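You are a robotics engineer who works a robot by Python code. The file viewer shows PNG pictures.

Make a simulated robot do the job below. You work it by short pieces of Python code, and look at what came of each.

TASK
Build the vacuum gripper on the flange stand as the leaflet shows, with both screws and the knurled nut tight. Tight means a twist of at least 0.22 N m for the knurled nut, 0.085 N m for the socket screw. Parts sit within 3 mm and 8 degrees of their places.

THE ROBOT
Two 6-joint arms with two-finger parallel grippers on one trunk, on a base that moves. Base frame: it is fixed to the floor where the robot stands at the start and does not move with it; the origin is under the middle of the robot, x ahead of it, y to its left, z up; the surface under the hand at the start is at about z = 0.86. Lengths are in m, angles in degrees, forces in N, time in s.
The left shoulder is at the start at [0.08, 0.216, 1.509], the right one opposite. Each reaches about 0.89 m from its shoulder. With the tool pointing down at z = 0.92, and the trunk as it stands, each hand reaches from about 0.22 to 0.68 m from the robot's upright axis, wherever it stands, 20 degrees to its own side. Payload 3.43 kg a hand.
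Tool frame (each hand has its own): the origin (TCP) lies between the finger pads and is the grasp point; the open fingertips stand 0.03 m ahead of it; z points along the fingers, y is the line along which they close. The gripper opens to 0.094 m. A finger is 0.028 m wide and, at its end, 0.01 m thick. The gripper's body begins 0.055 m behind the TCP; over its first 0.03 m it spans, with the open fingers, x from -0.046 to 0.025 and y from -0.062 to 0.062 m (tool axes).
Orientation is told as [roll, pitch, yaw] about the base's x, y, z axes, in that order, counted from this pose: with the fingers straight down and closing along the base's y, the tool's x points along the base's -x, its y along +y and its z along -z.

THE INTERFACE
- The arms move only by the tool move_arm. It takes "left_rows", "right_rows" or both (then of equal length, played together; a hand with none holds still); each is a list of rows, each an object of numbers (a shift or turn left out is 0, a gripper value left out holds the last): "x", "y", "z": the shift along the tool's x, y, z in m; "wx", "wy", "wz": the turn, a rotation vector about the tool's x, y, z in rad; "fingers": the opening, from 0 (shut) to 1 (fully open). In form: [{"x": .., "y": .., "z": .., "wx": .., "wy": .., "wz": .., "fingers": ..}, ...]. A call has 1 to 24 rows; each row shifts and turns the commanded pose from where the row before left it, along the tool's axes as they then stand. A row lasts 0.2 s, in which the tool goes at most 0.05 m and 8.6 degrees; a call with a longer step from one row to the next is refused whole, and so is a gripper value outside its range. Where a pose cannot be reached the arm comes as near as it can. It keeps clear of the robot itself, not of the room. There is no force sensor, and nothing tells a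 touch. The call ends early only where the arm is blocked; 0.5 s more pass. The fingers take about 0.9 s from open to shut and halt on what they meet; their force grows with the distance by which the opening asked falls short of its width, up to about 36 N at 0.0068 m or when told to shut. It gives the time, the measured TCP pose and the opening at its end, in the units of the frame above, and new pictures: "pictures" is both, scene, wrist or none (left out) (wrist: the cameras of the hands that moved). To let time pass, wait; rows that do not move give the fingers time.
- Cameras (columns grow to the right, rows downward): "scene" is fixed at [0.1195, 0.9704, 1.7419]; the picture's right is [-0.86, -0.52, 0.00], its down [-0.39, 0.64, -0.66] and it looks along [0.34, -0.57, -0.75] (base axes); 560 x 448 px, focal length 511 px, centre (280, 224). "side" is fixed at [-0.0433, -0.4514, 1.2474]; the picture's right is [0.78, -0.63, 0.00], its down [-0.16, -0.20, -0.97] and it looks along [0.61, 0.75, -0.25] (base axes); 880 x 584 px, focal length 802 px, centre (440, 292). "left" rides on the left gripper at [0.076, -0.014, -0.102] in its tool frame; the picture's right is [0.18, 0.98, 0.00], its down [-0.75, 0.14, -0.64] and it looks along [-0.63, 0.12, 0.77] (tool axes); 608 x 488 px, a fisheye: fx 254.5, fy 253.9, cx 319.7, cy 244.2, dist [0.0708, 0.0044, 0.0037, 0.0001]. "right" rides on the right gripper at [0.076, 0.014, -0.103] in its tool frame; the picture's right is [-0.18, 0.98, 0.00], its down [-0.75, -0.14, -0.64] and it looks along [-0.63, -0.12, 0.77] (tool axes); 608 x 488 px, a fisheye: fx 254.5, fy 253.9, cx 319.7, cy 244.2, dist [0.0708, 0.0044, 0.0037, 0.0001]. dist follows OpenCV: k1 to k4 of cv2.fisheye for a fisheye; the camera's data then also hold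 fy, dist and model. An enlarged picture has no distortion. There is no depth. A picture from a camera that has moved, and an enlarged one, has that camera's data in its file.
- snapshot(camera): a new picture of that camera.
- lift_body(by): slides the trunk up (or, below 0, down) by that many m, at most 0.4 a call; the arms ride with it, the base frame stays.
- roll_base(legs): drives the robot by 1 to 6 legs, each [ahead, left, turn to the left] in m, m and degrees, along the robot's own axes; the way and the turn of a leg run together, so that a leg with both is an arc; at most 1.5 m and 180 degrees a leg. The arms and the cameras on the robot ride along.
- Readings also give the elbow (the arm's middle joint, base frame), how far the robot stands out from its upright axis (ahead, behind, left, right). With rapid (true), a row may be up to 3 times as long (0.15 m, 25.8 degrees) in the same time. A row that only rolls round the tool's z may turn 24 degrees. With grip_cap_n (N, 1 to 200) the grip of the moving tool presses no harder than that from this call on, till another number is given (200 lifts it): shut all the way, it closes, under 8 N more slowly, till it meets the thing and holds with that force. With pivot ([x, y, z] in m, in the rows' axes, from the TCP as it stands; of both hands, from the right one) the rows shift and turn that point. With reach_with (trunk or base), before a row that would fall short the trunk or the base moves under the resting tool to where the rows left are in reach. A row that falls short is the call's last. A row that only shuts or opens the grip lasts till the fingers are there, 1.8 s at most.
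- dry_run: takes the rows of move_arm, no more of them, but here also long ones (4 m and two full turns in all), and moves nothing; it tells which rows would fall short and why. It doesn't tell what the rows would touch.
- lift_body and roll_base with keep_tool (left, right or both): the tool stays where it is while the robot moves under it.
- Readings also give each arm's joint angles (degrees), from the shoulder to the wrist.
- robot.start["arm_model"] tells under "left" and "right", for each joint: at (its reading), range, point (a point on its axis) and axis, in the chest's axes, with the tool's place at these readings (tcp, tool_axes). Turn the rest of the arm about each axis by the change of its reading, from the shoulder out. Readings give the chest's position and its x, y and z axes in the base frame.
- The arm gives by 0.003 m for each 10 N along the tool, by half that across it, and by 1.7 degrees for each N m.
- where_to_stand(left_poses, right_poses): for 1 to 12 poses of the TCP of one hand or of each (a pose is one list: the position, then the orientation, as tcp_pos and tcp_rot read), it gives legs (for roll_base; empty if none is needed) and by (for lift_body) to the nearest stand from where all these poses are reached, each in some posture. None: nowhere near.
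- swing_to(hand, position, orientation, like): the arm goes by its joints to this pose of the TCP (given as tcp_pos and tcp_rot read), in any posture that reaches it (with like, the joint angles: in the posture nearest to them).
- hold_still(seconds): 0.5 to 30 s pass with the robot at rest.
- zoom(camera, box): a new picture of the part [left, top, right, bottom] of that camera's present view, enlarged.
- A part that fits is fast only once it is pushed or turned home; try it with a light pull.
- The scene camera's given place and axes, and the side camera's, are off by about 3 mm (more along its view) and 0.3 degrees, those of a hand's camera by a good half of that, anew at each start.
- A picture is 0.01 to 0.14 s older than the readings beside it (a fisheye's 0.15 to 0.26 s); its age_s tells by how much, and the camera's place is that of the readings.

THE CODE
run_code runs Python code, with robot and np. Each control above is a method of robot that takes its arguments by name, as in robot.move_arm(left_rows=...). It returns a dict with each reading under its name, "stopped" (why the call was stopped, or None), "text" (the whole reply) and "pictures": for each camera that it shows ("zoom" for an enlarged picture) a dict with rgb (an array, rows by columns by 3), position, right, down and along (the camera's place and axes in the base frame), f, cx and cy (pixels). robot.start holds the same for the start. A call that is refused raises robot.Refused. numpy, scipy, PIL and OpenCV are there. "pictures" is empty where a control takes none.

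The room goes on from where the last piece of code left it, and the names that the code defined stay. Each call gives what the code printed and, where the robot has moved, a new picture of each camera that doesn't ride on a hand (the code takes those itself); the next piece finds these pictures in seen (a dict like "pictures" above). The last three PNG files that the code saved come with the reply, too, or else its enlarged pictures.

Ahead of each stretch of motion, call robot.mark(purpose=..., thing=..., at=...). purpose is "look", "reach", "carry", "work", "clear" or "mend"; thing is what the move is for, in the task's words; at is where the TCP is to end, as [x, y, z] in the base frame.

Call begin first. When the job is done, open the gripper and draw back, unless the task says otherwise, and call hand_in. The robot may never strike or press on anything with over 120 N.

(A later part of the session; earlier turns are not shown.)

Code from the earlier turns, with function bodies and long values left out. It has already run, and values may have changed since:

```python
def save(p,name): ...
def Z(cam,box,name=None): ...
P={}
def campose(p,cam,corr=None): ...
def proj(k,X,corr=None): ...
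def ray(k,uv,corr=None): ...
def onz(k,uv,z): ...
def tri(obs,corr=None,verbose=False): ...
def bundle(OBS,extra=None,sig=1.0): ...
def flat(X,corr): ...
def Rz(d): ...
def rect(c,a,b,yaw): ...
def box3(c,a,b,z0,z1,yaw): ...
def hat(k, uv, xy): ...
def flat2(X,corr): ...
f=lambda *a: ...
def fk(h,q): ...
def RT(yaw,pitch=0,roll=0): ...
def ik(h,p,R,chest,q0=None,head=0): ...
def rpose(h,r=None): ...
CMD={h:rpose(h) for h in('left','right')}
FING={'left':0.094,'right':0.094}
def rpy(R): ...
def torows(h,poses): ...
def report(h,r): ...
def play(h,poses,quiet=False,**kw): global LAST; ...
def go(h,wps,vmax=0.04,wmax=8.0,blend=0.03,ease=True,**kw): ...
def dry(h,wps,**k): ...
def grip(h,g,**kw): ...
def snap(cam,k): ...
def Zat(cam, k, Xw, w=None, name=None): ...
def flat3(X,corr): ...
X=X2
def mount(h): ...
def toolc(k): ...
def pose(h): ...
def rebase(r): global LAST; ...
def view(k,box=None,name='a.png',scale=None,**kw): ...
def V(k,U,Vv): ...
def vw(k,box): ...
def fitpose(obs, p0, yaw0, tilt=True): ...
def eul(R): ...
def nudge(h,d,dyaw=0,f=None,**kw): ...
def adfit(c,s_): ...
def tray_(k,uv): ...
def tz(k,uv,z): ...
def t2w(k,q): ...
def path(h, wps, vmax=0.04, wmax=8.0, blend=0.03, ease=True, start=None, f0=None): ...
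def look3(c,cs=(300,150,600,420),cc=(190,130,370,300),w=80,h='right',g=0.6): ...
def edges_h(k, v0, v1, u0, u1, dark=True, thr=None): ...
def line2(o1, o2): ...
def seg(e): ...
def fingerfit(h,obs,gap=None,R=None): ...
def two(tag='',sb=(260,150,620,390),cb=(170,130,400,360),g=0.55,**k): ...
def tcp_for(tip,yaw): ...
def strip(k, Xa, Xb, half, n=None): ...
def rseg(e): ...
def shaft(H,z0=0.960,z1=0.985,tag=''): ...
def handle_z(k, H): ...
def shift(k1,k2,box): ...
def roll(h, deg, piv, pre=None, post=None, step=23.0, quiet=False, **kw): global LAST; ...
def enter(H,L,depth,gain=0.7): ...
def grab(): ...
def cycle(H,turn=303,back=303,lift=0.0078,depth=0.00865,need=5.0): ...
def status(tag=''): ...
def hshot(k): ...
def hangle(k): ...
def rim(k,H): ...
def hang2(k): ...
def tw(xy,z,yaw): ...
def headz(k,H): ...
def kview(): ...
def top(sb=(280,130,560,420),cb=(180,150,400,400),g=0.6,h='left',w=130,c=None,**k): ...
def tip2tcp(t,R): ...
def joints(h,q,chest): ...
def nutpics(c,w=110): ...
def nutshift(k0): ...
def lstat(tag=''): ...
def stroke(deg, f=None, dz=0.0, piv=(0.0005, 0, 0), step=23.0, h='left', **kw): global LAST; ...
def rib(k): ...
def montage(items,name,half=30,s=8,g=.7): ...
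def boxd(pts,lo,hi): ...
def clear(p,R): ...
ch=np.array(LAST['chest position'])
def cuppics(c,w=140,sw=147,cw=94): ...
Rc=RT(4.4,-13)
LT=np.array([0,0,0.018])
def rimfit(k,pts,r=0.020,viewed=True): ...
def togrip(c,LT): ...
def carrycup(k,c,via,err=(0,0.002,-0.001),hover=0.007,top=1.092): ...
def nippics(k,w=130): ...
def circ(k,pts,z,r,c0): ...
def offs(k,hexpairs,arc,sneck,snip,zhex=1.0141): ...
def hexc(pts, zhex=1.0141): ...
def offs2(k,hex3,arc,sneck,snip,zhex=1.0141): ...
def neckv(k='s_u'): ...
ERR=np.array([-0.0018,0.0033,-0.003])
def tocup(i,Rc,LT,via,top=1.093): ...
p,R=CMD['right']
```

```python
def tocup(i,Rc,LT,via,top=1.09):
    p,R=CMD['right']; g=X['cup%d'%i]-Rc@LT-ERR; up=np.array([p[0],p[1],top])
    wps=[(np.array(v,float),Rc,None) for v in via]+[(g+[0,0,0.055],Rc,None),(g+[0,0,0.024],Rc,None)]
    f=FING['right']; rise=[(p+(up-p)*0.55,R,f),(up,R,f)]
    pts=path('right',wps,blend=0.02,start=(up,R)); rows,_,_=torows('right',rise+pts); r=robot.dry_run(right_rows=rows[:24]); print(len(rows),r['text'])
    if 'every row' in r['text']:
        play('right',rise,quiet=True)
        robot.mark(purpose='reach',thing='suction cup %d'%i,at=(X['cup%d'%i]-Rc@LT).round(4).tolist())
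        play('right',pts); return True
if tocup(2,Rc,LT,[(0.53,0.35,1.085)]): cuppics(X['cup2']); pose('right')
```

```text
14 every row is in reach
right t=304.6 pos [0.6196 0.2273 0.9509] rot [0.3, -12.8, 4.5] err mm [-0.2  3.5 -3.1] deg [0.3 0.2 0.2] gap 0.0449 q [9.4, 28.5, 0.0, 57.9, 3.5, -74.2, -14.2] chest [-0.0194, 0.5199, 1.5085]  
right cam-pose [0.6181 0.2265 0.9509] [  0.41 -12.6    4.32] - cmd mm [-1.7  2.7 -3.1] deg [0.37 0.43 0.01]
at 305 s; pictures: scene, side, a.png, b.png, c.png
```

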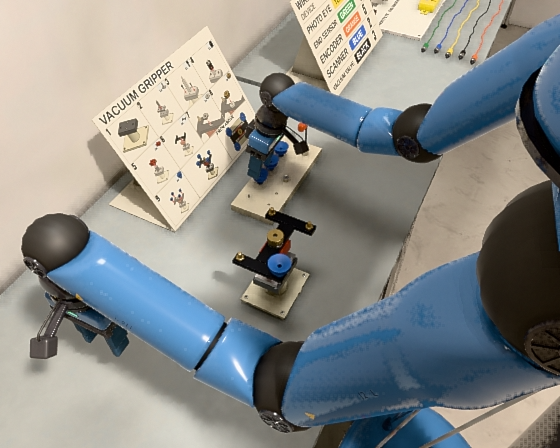

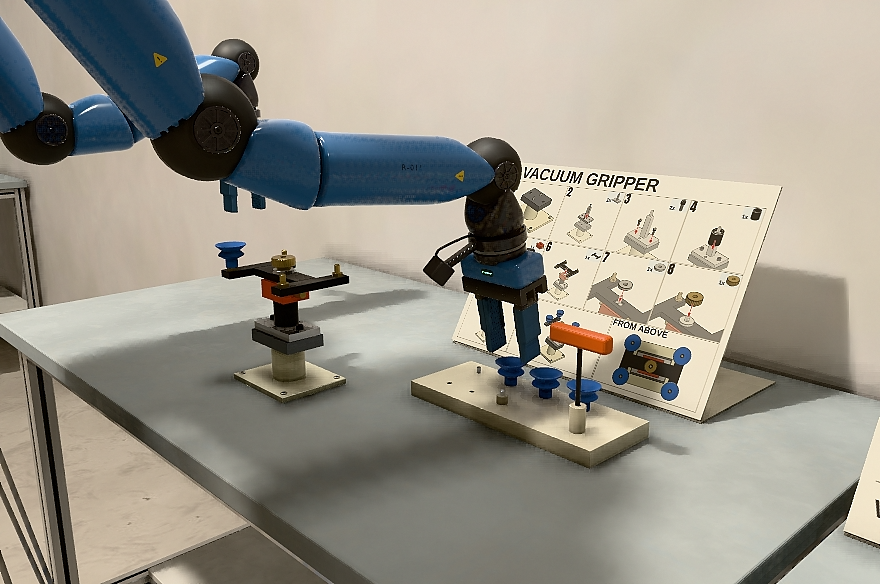

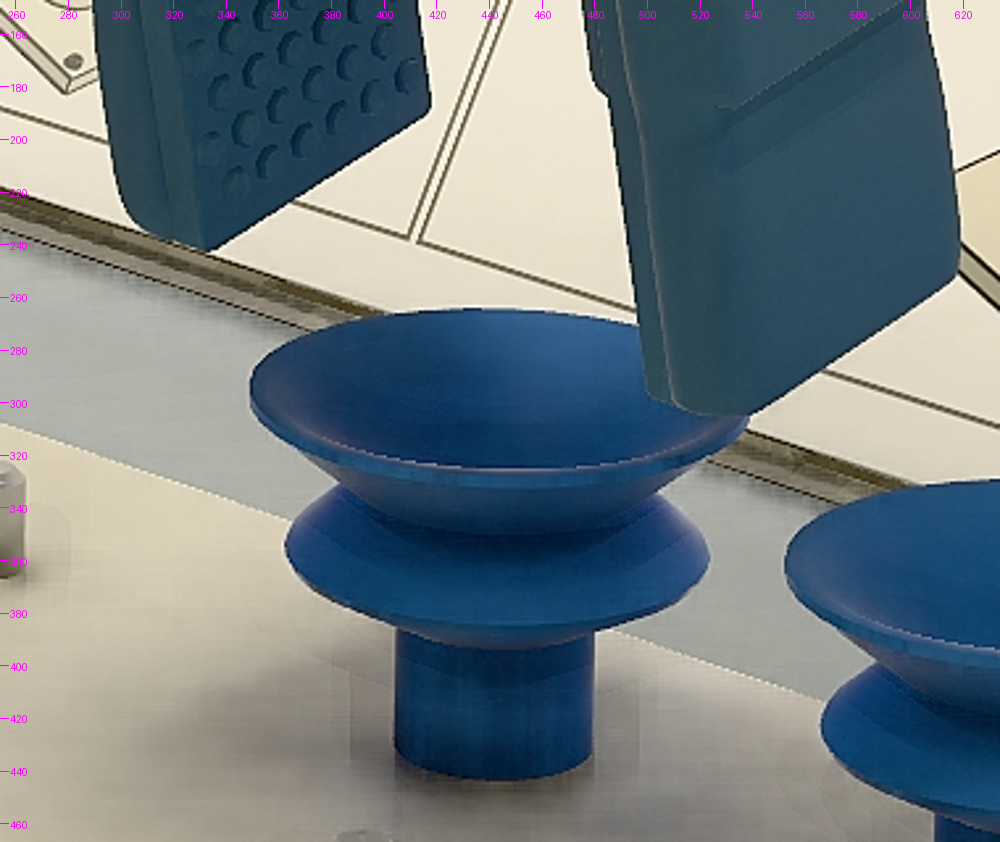

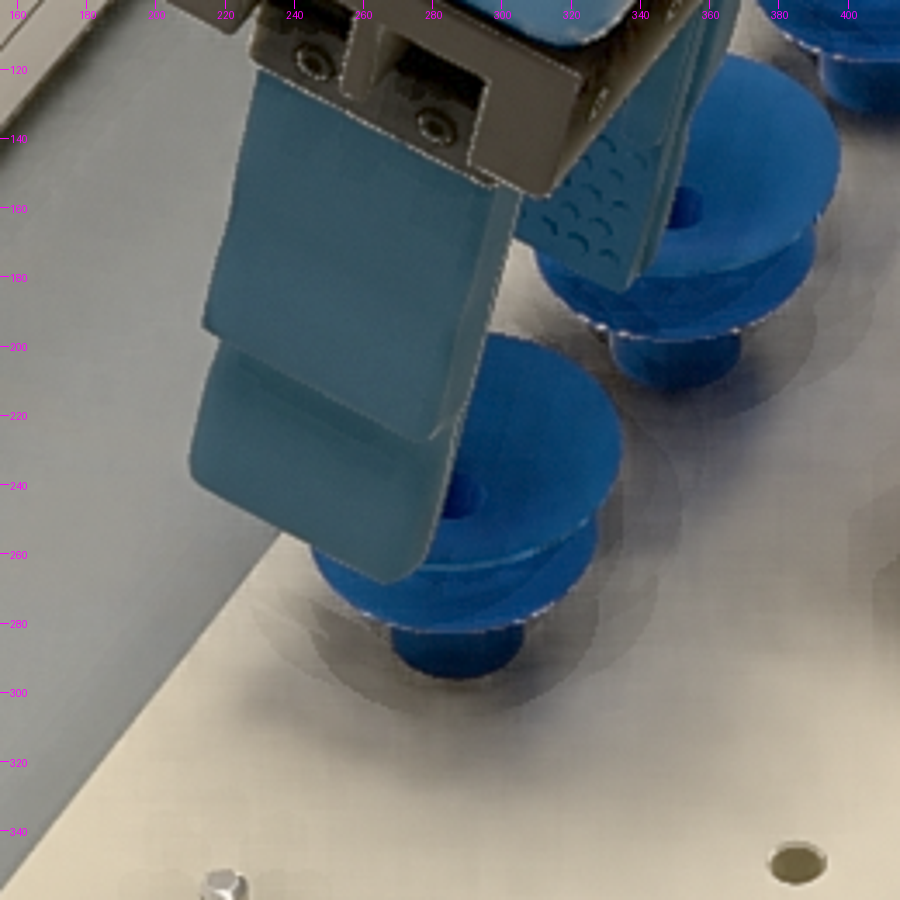

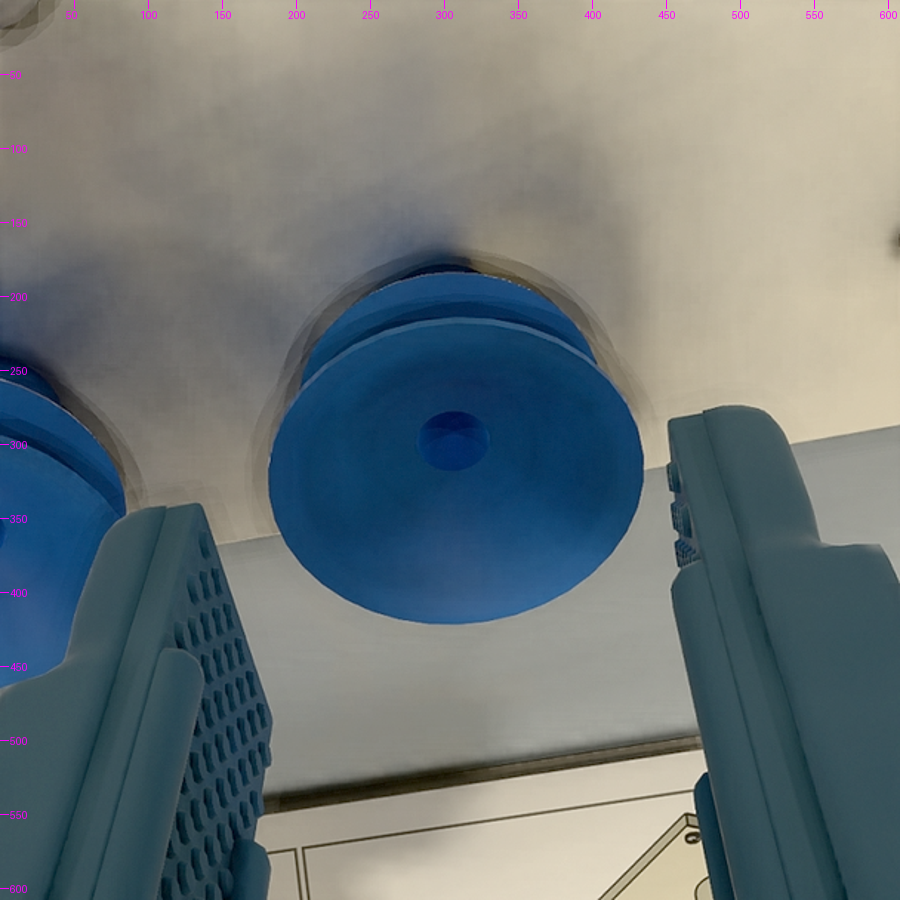

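```python
c=rimfit('R_u',[(269,478),(643,468),(448,624),(325,581),(590,574),(281,425),(632,417)])
if abs(c[1])<0.003:
    togrip(c+[0,-0.0003,0],LT)
    r=grip('right',0.0,grip_cap_n=25)
    cuppics(X['cup2']); P['R_held']=P['R_u']
    import shutil; shutil.copy('c.png','held.png')
    if 0.037<r['right_finger_gap']<0.041 and carrycup('FL',np.array([-0.0002,-0.0003,0.018]),[(0.56,0.33,1.09)],err=(0.0006,0.0018,-0.0015),hover=0.004,top=1.09): nippics('FL'); pose('right')
```

```text
lip in tool [ 4.95  0.81 40.46] res [ 0.05 -0.06  0.19 -0.29  0.03  0.1  -0.04]
move [ -0.   1. -23.]
right t=305.5 pos [0.6187 0.2263 0.9281] rot [0.3, -12.8, 4.5] err mm [-1.   1.6 -2.9] deg [0.3 0.2 0.2] gap 0.0449 q [9.4, 29.6, 0.0, 52.0, 3.5, -69.3, -14.4] chest [-0.0191, 0.5195, 1.5085]  
right t=306.7 pos [0.6185 0.2262 0.928 ] rot [0.3, -12.7, 4.5] err mm [-1.2  1.5 -3. ] deg [0.3 0.3 0.2] gap 0.039 q [9.4, 29.6, 0.0, 52.0, 3.5, -69.3, -14.4] chest [-0.0191, 0.5196, 1.5085]  
12 every row is in reach
right t=309.6 pos [0.4659 0.5249 1.0785] rot [0.3, -12.7, 4.5] err mm [-1.2  2.7  1.3] deg [0.3 0.3 0.2] gap 0.0388 q [-30.6, 13.8, 0.0, 103.7, -5.5, -105.9, 24.4] chest [-0.019, 0.5205, 1.5076]  
right cam-pose [0.4677 0.5249 1.0801] [  0.4  -12.72   4.43] - cmd mm [0.5 2.7 2.8] deg [0.37 0.31 0.12]
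at 310 s; pictures: scene, side, a.png, b.png, c.png
```

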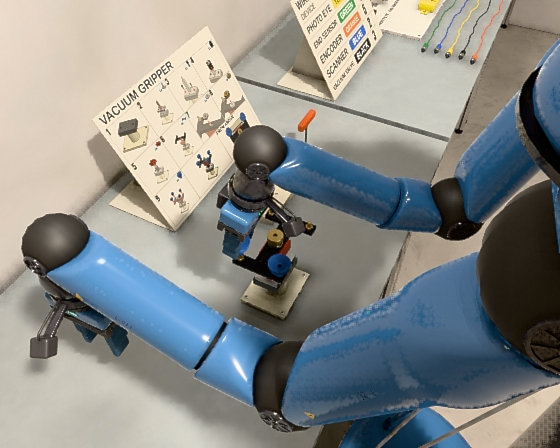

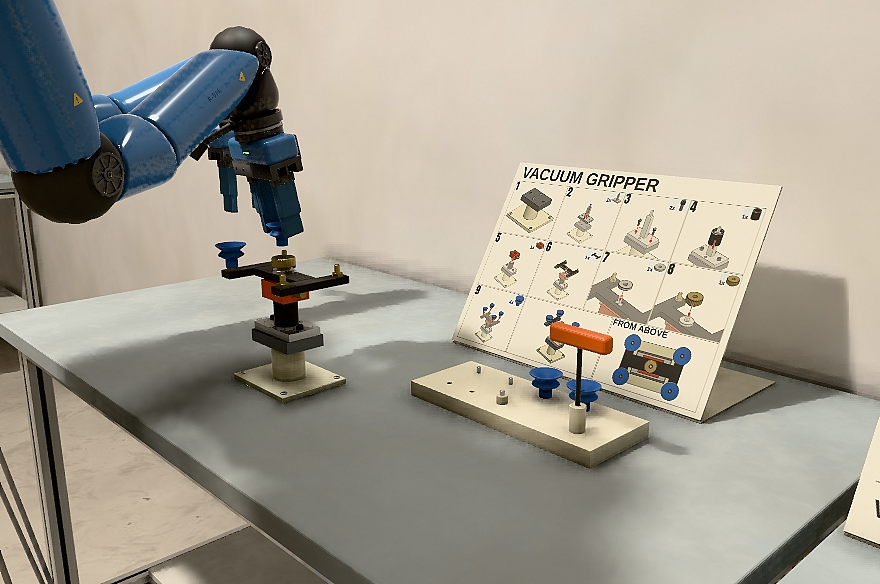

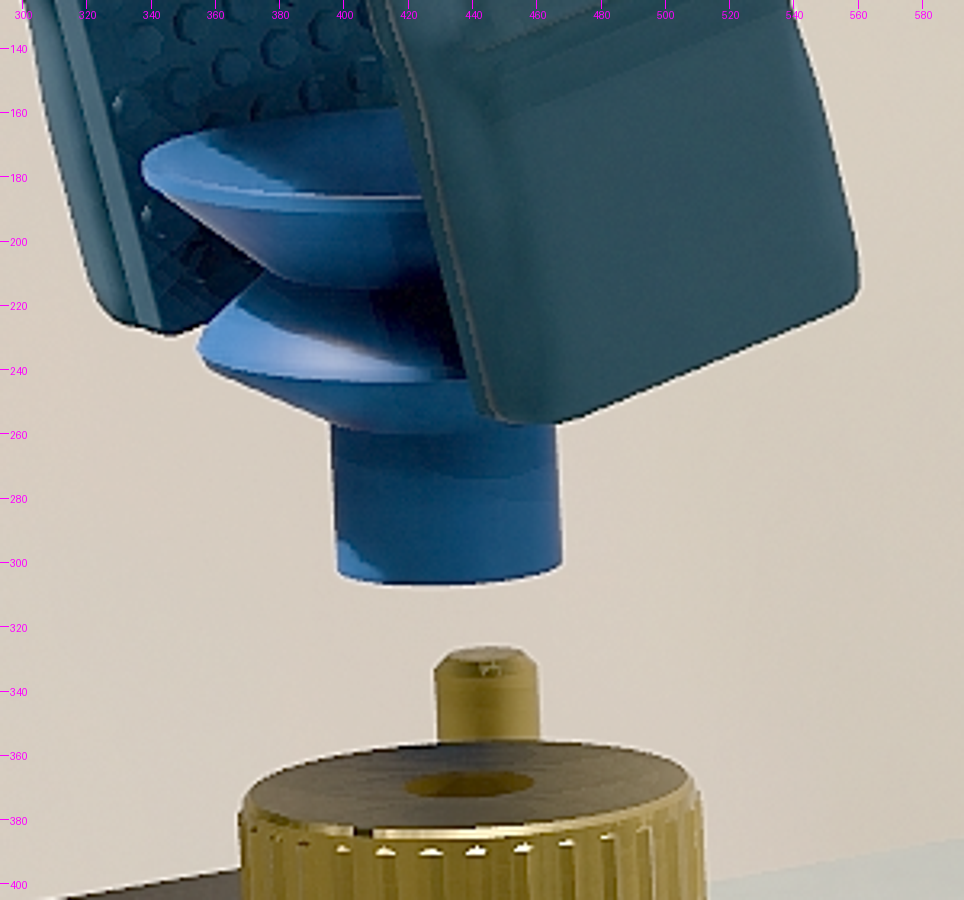

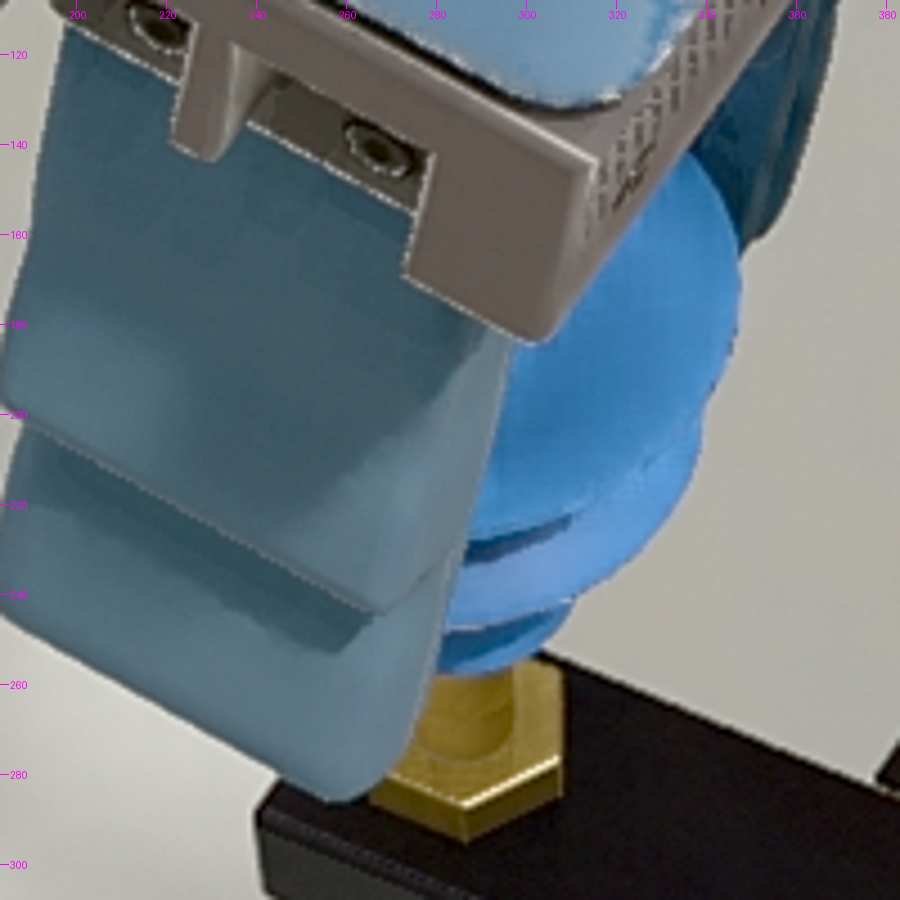

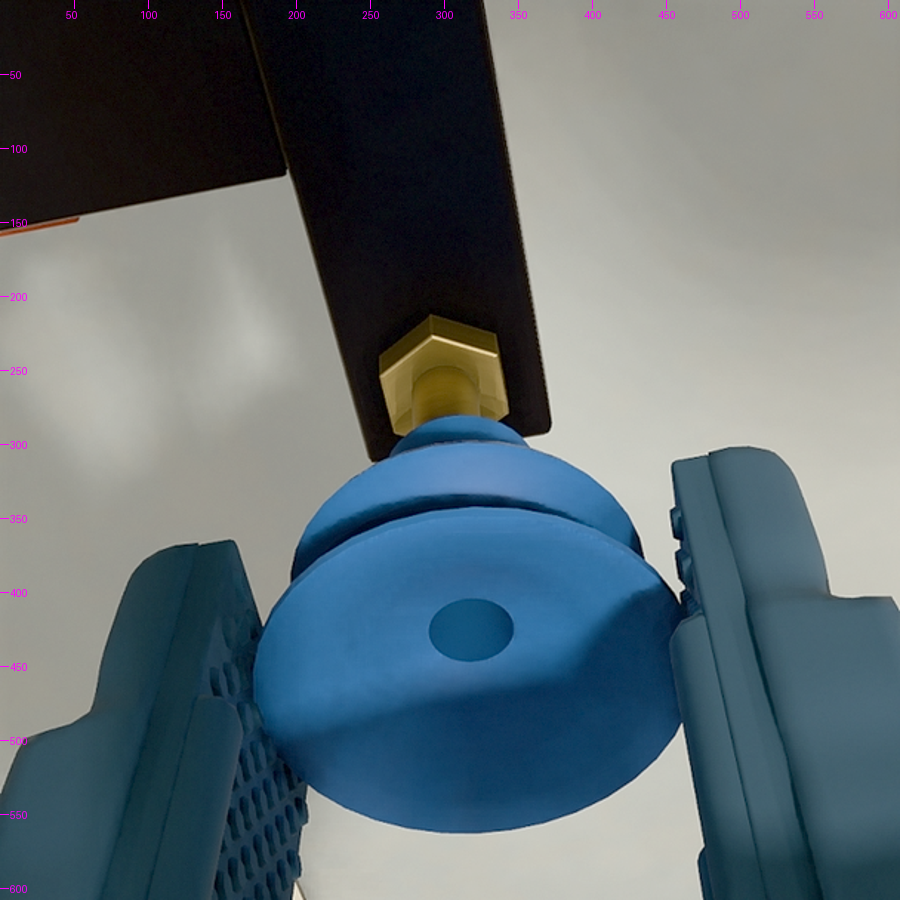

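```python
view('R_u',(230,170,400,340),'c.png',gamma=.55); view('s_u',(380,250,500,370),'a.png',gamma=.6)
```

```text
at 310 s; pictures: c.png, a.png
```

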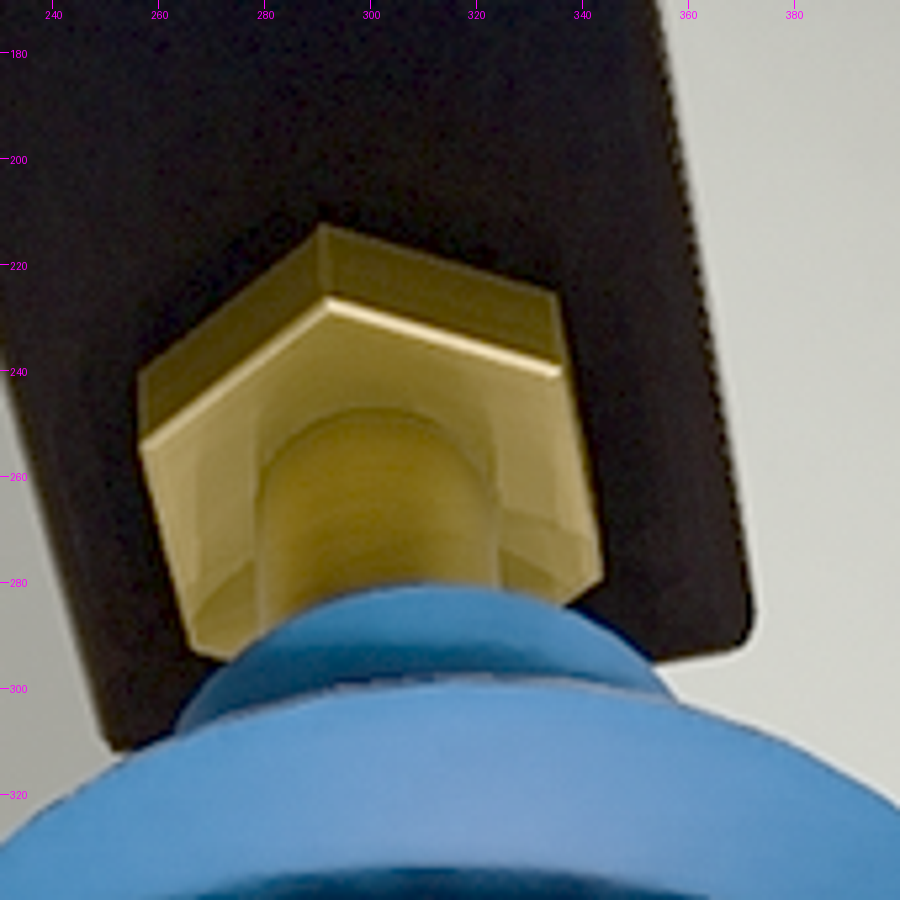

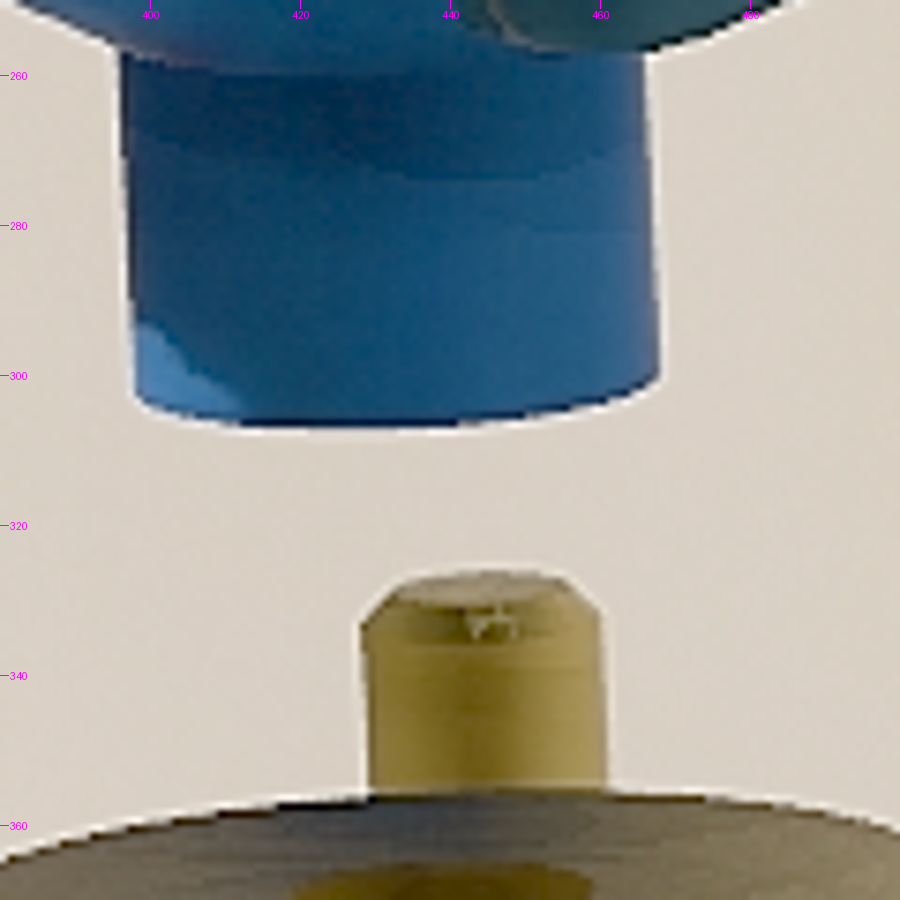

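```python
off,gap=offs('FL',[(141,447),(604,578),(560,372),(193,652)],[(178,730),(210,685),(265,635),(340,598),(425,584),(520,592),(590,620),(650,662),(678,700)],(433,301),(444,328.5),zhex=1.0133)
nudge('right',[-off[0],-off[1],-(gap-0.0012)],vmax=0.005)
def close(k):
    nippics(k); u,v=proj('s_u',X['n'+k]); view('s_u',(u-60,v-65,u+60,v+55),'a.png',gamma=.6)
    u,v=proj('R_u',X['n'+k]-[0,0,.009]); view('R_u',(u-85,v-85,u+85,v+85),'c.png',gamma=.55)
close('FL')
```

```text
gap mm 6.6 hand cam alone [-1.86  1.36] [ 0.01 -0.05 -0.01  0.04 -0.01  0.02 -0.02  0.03 -0.04] side lateral -2.16 joint [-1.72  1.37]
right t=310.4 pos [0.4695 0.524  1.072 ] rot [0.3, -12.7, 4.5] err mm [0.6 3.2 0.1] deg [0.3 0.3 0.2] gap 0.0388 q [-30.2, 13.5, 0.0, 102.8, -5.4, -104.7, 24.2] chest [-0.0191, 0.5208, 1.5076]
at 310 s; pictures: scene, side, b.png, a.png, c.png
```

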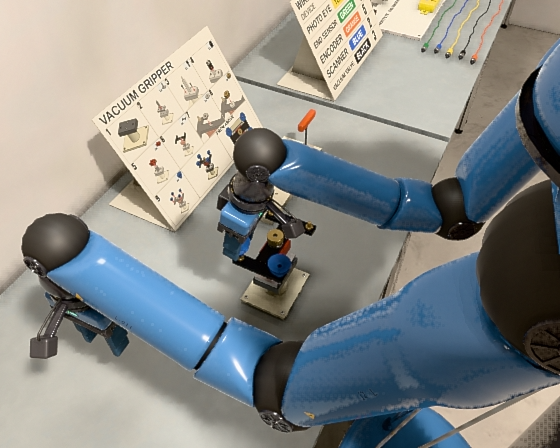

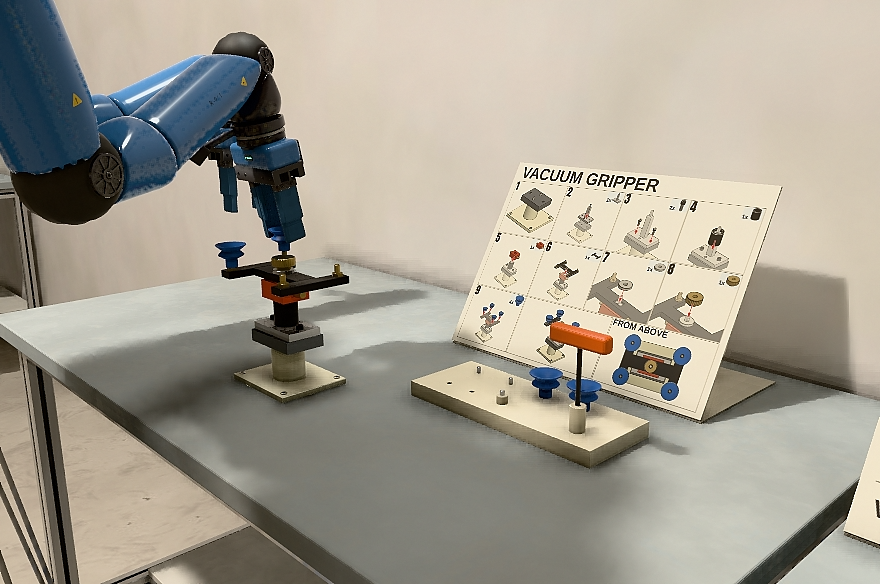

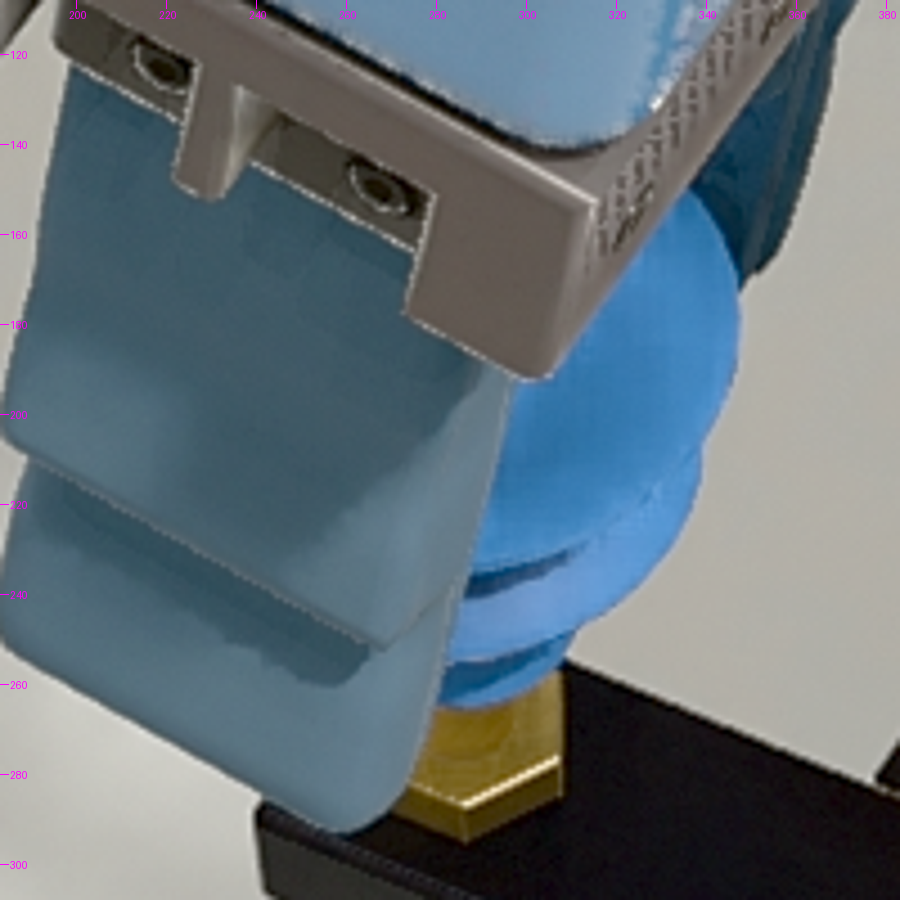

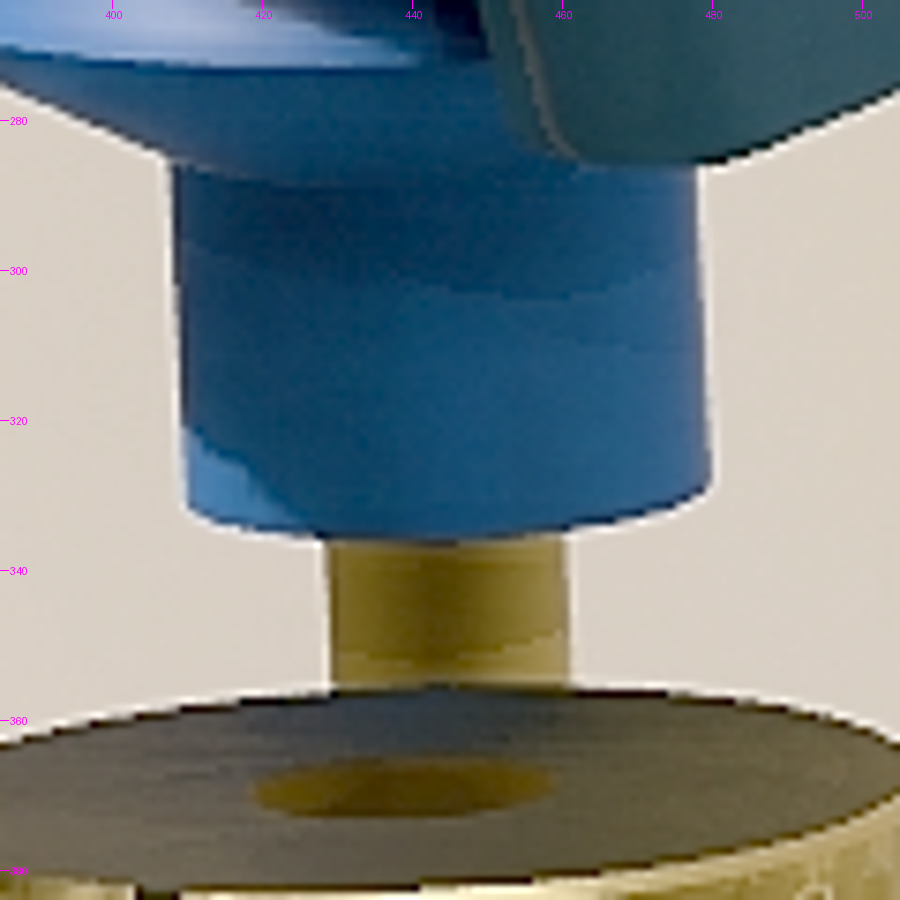

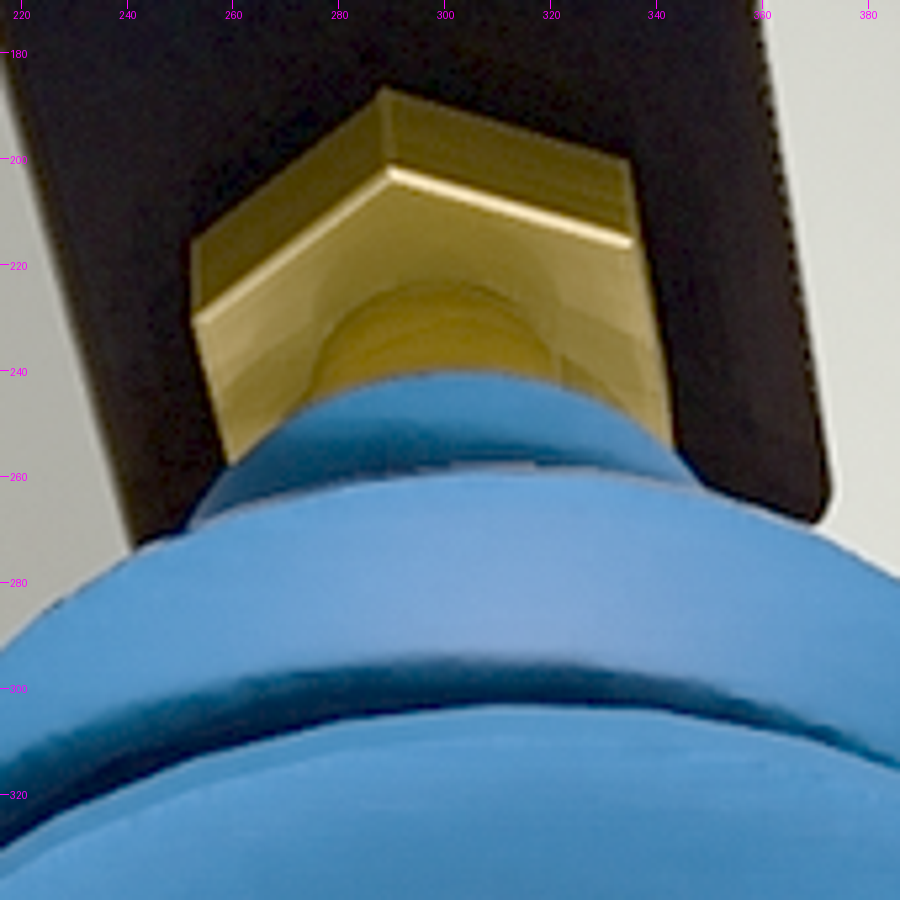

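```python
off,zb=offs2('FL',[(194,322),(392,173),(634,243)],[(188,528),(220,475),(280,422),(355,385),(450,370),(545,379),(620,409),(675,452),(703,488)],(445,329.3),(444.4,336),zhex=1.0133)
def seat(k,off,zb,press=0.0015):
    p,R=CMD['right']; d=np.array([-off[0],-off[1],0]); dz=zb-1.0133+press
    play('right',[(p+d+[0,0,-0.001],R,0.0),(p+d+[0,0,-0.004],R,0.0),(p+d+[0,0,-0.004-(dz-0.004)*0.6],R,0.0),(p+d+[0,0,-dz],R,0.0)])
if np.linalg.norm(off)<0.0008:
    seat('FL',off,zb); nippics('FL')
```

```text
neck z 1.0241 hand cam alone [-0.31  0.19] [-0.04 -0.01 -0.01  0.03 -0.01  0.02  0.02 -0.01 -0.05] side lateral 0.22 joint [0.37 0.25]
right t=311.5 pos [0.4677 0.5245 1.0609] rot [0.4, -12.9, 4.5] err mm [-0.8  3.9  1.3] deg [0.4 0.1 0.2] gap 0.0388 q [-30.3, 12.9, 0.0, 101.4, -5.4, -102.6, 24.4] chest [-0.0208, 0.5209, 1.5077]
at 312 s; pictures: scene, side, a.png, b.png, c.png
```

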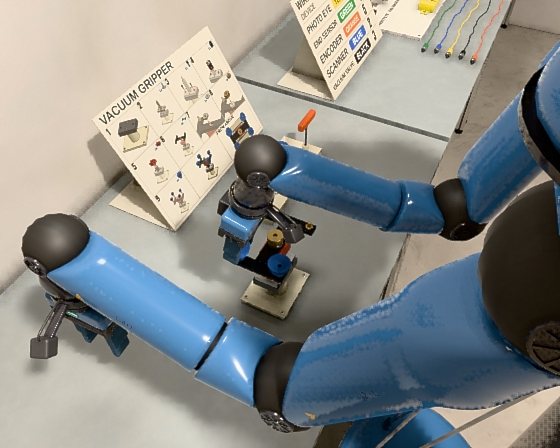

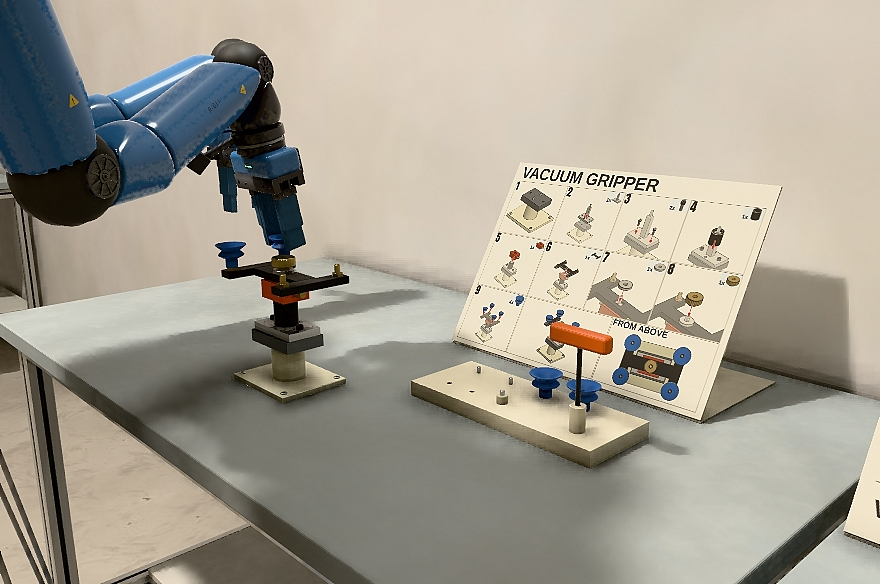

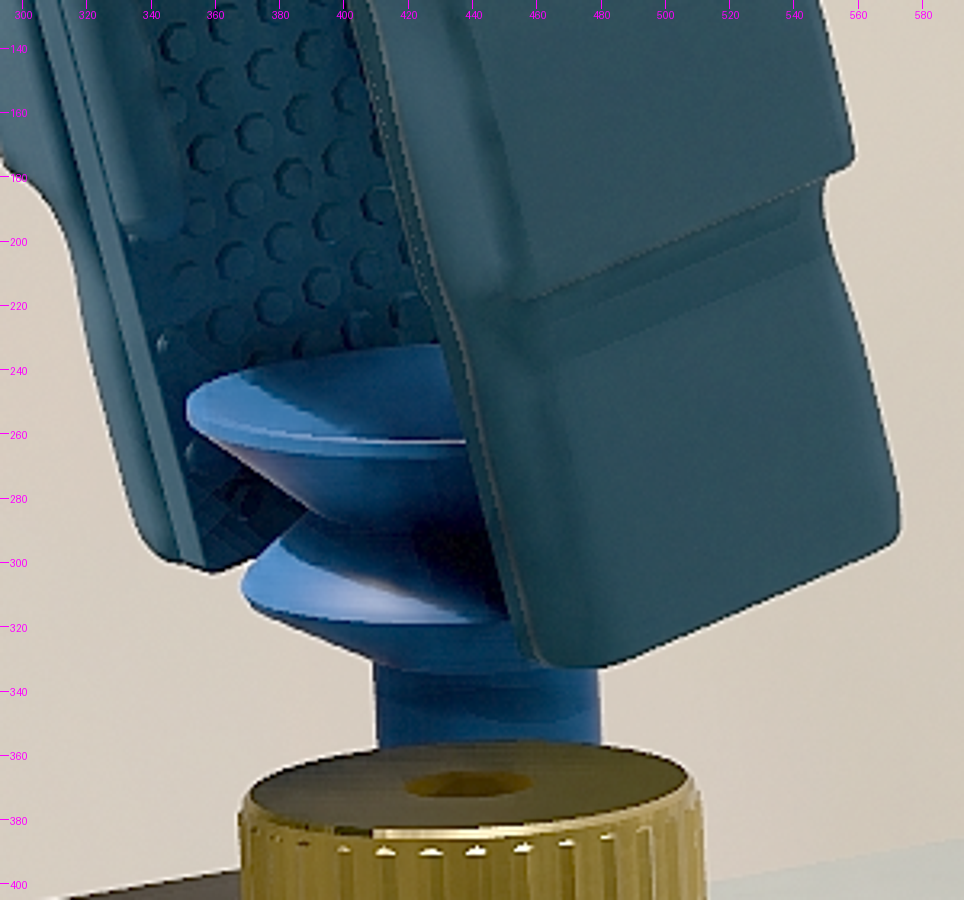

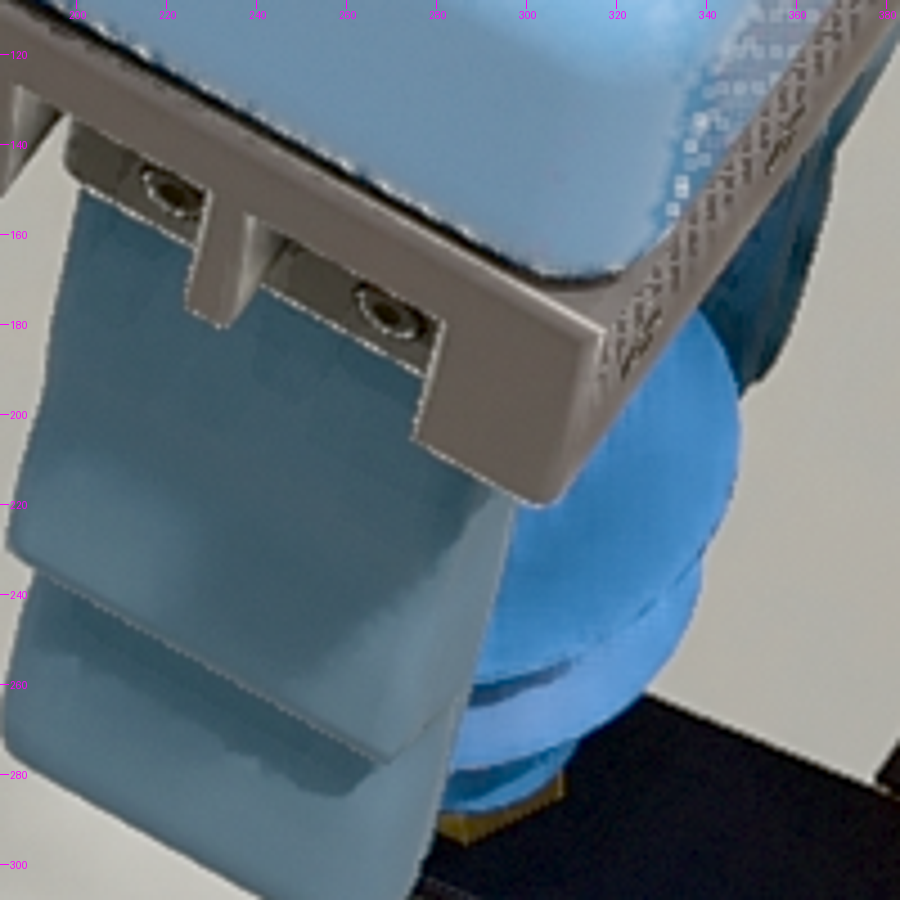

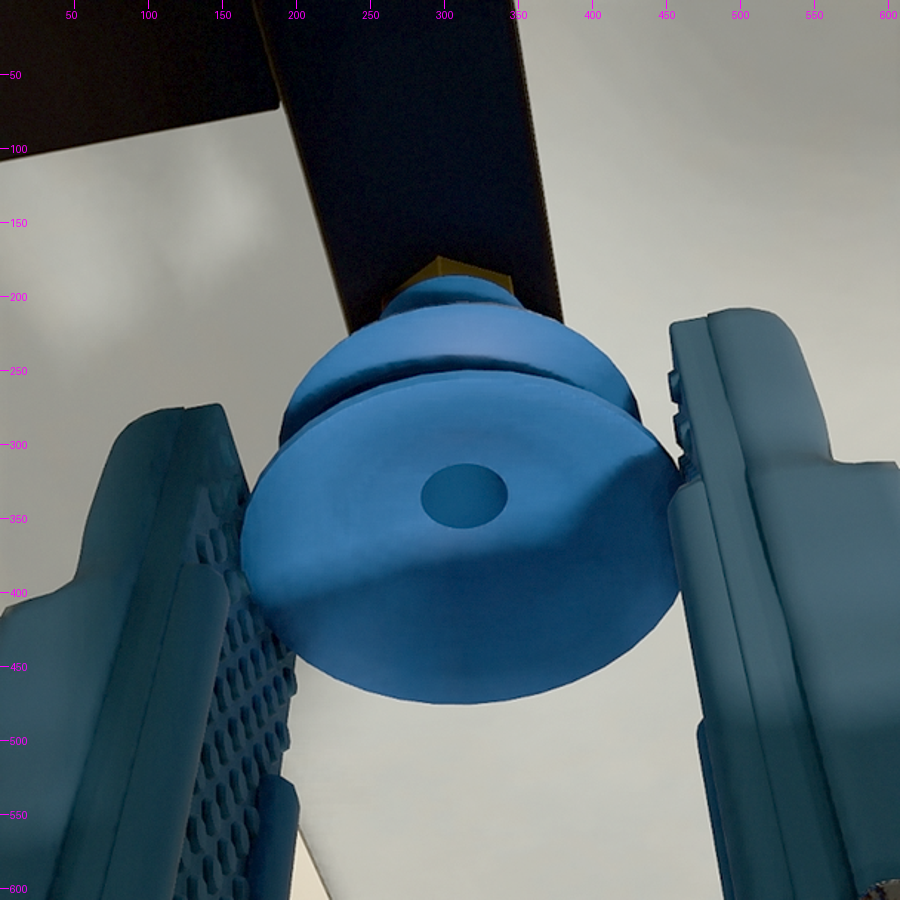

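```python
Rc3=RT(4.4,-10); LT3=np.array([0.005,0,0.019])
g=X['cup3']-Rc3@LT3; print(g,clear(g,Rc3),ik('right',g,Rc3,ch))
t=X['nNR']+[0,0,0.040]-Rc3@LT3; print(t,ik('right',t,Rc3,ch))
robot.mark(purpose='clear',thing='suction cup',at=(CMD['right'][0]+[0,0,0.03]).round(4).tolist())
grip('right',0.045)
ERR=np.array([-0.0015,0.0028,-0.003])
if tocup(3,Rc3,LT3,[(0.56,0.33,1.085)]): cuppics(X['cup3']); pose('right')
```

```text
[0.6279 0.1717 0.9291] [ 9. 55.] (array([ 14.3,  37.3,   0. ,  39.2,   3.5, -67. , -19.8]), 0.0)
[0.402  0.3954 1.084 ] (array([ -16.1,   -0.8,    0. ,  123.7,   -2.2, -113.1,   10.7]), 0.0)
right t=312.3 pos [0.4684 0.5244 1.059 ] rot [0.4, -12.8, 4.5] err mm [-0.1  3.8 -0.6] deg [0.4 0.2 0.2] gap 0.0449 q [-30.3, 12.7, 0.0, 101.4, -5.4, -102.3, 24.4] chest [-0.0202, 0.5201, 1.5085]  
15 every row is in reach
right t=316.2 pos [0.6276 0.1728 0.9528] rot [0.3, -10.0, 4.2] err mm [-1.8  3.9 -3.3] deg [ 0.3  0.  -0.1] gap 0.0449 q [14.7, 35.4, 0.0, 46.7, 3.6, -72.9, -19.5] chest [-0.0204, 0.5204, 1.5085]  
right cam-pose [0.6287 0.1713 0.9524] [ 0.38 -9.87  4.18] - cmd mm [-0.7  2.3 -3.7] deg [ 0.36  0.15 -0.15]
at 316 s; pictures: scene, side, a.png, b.png, c.png
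```

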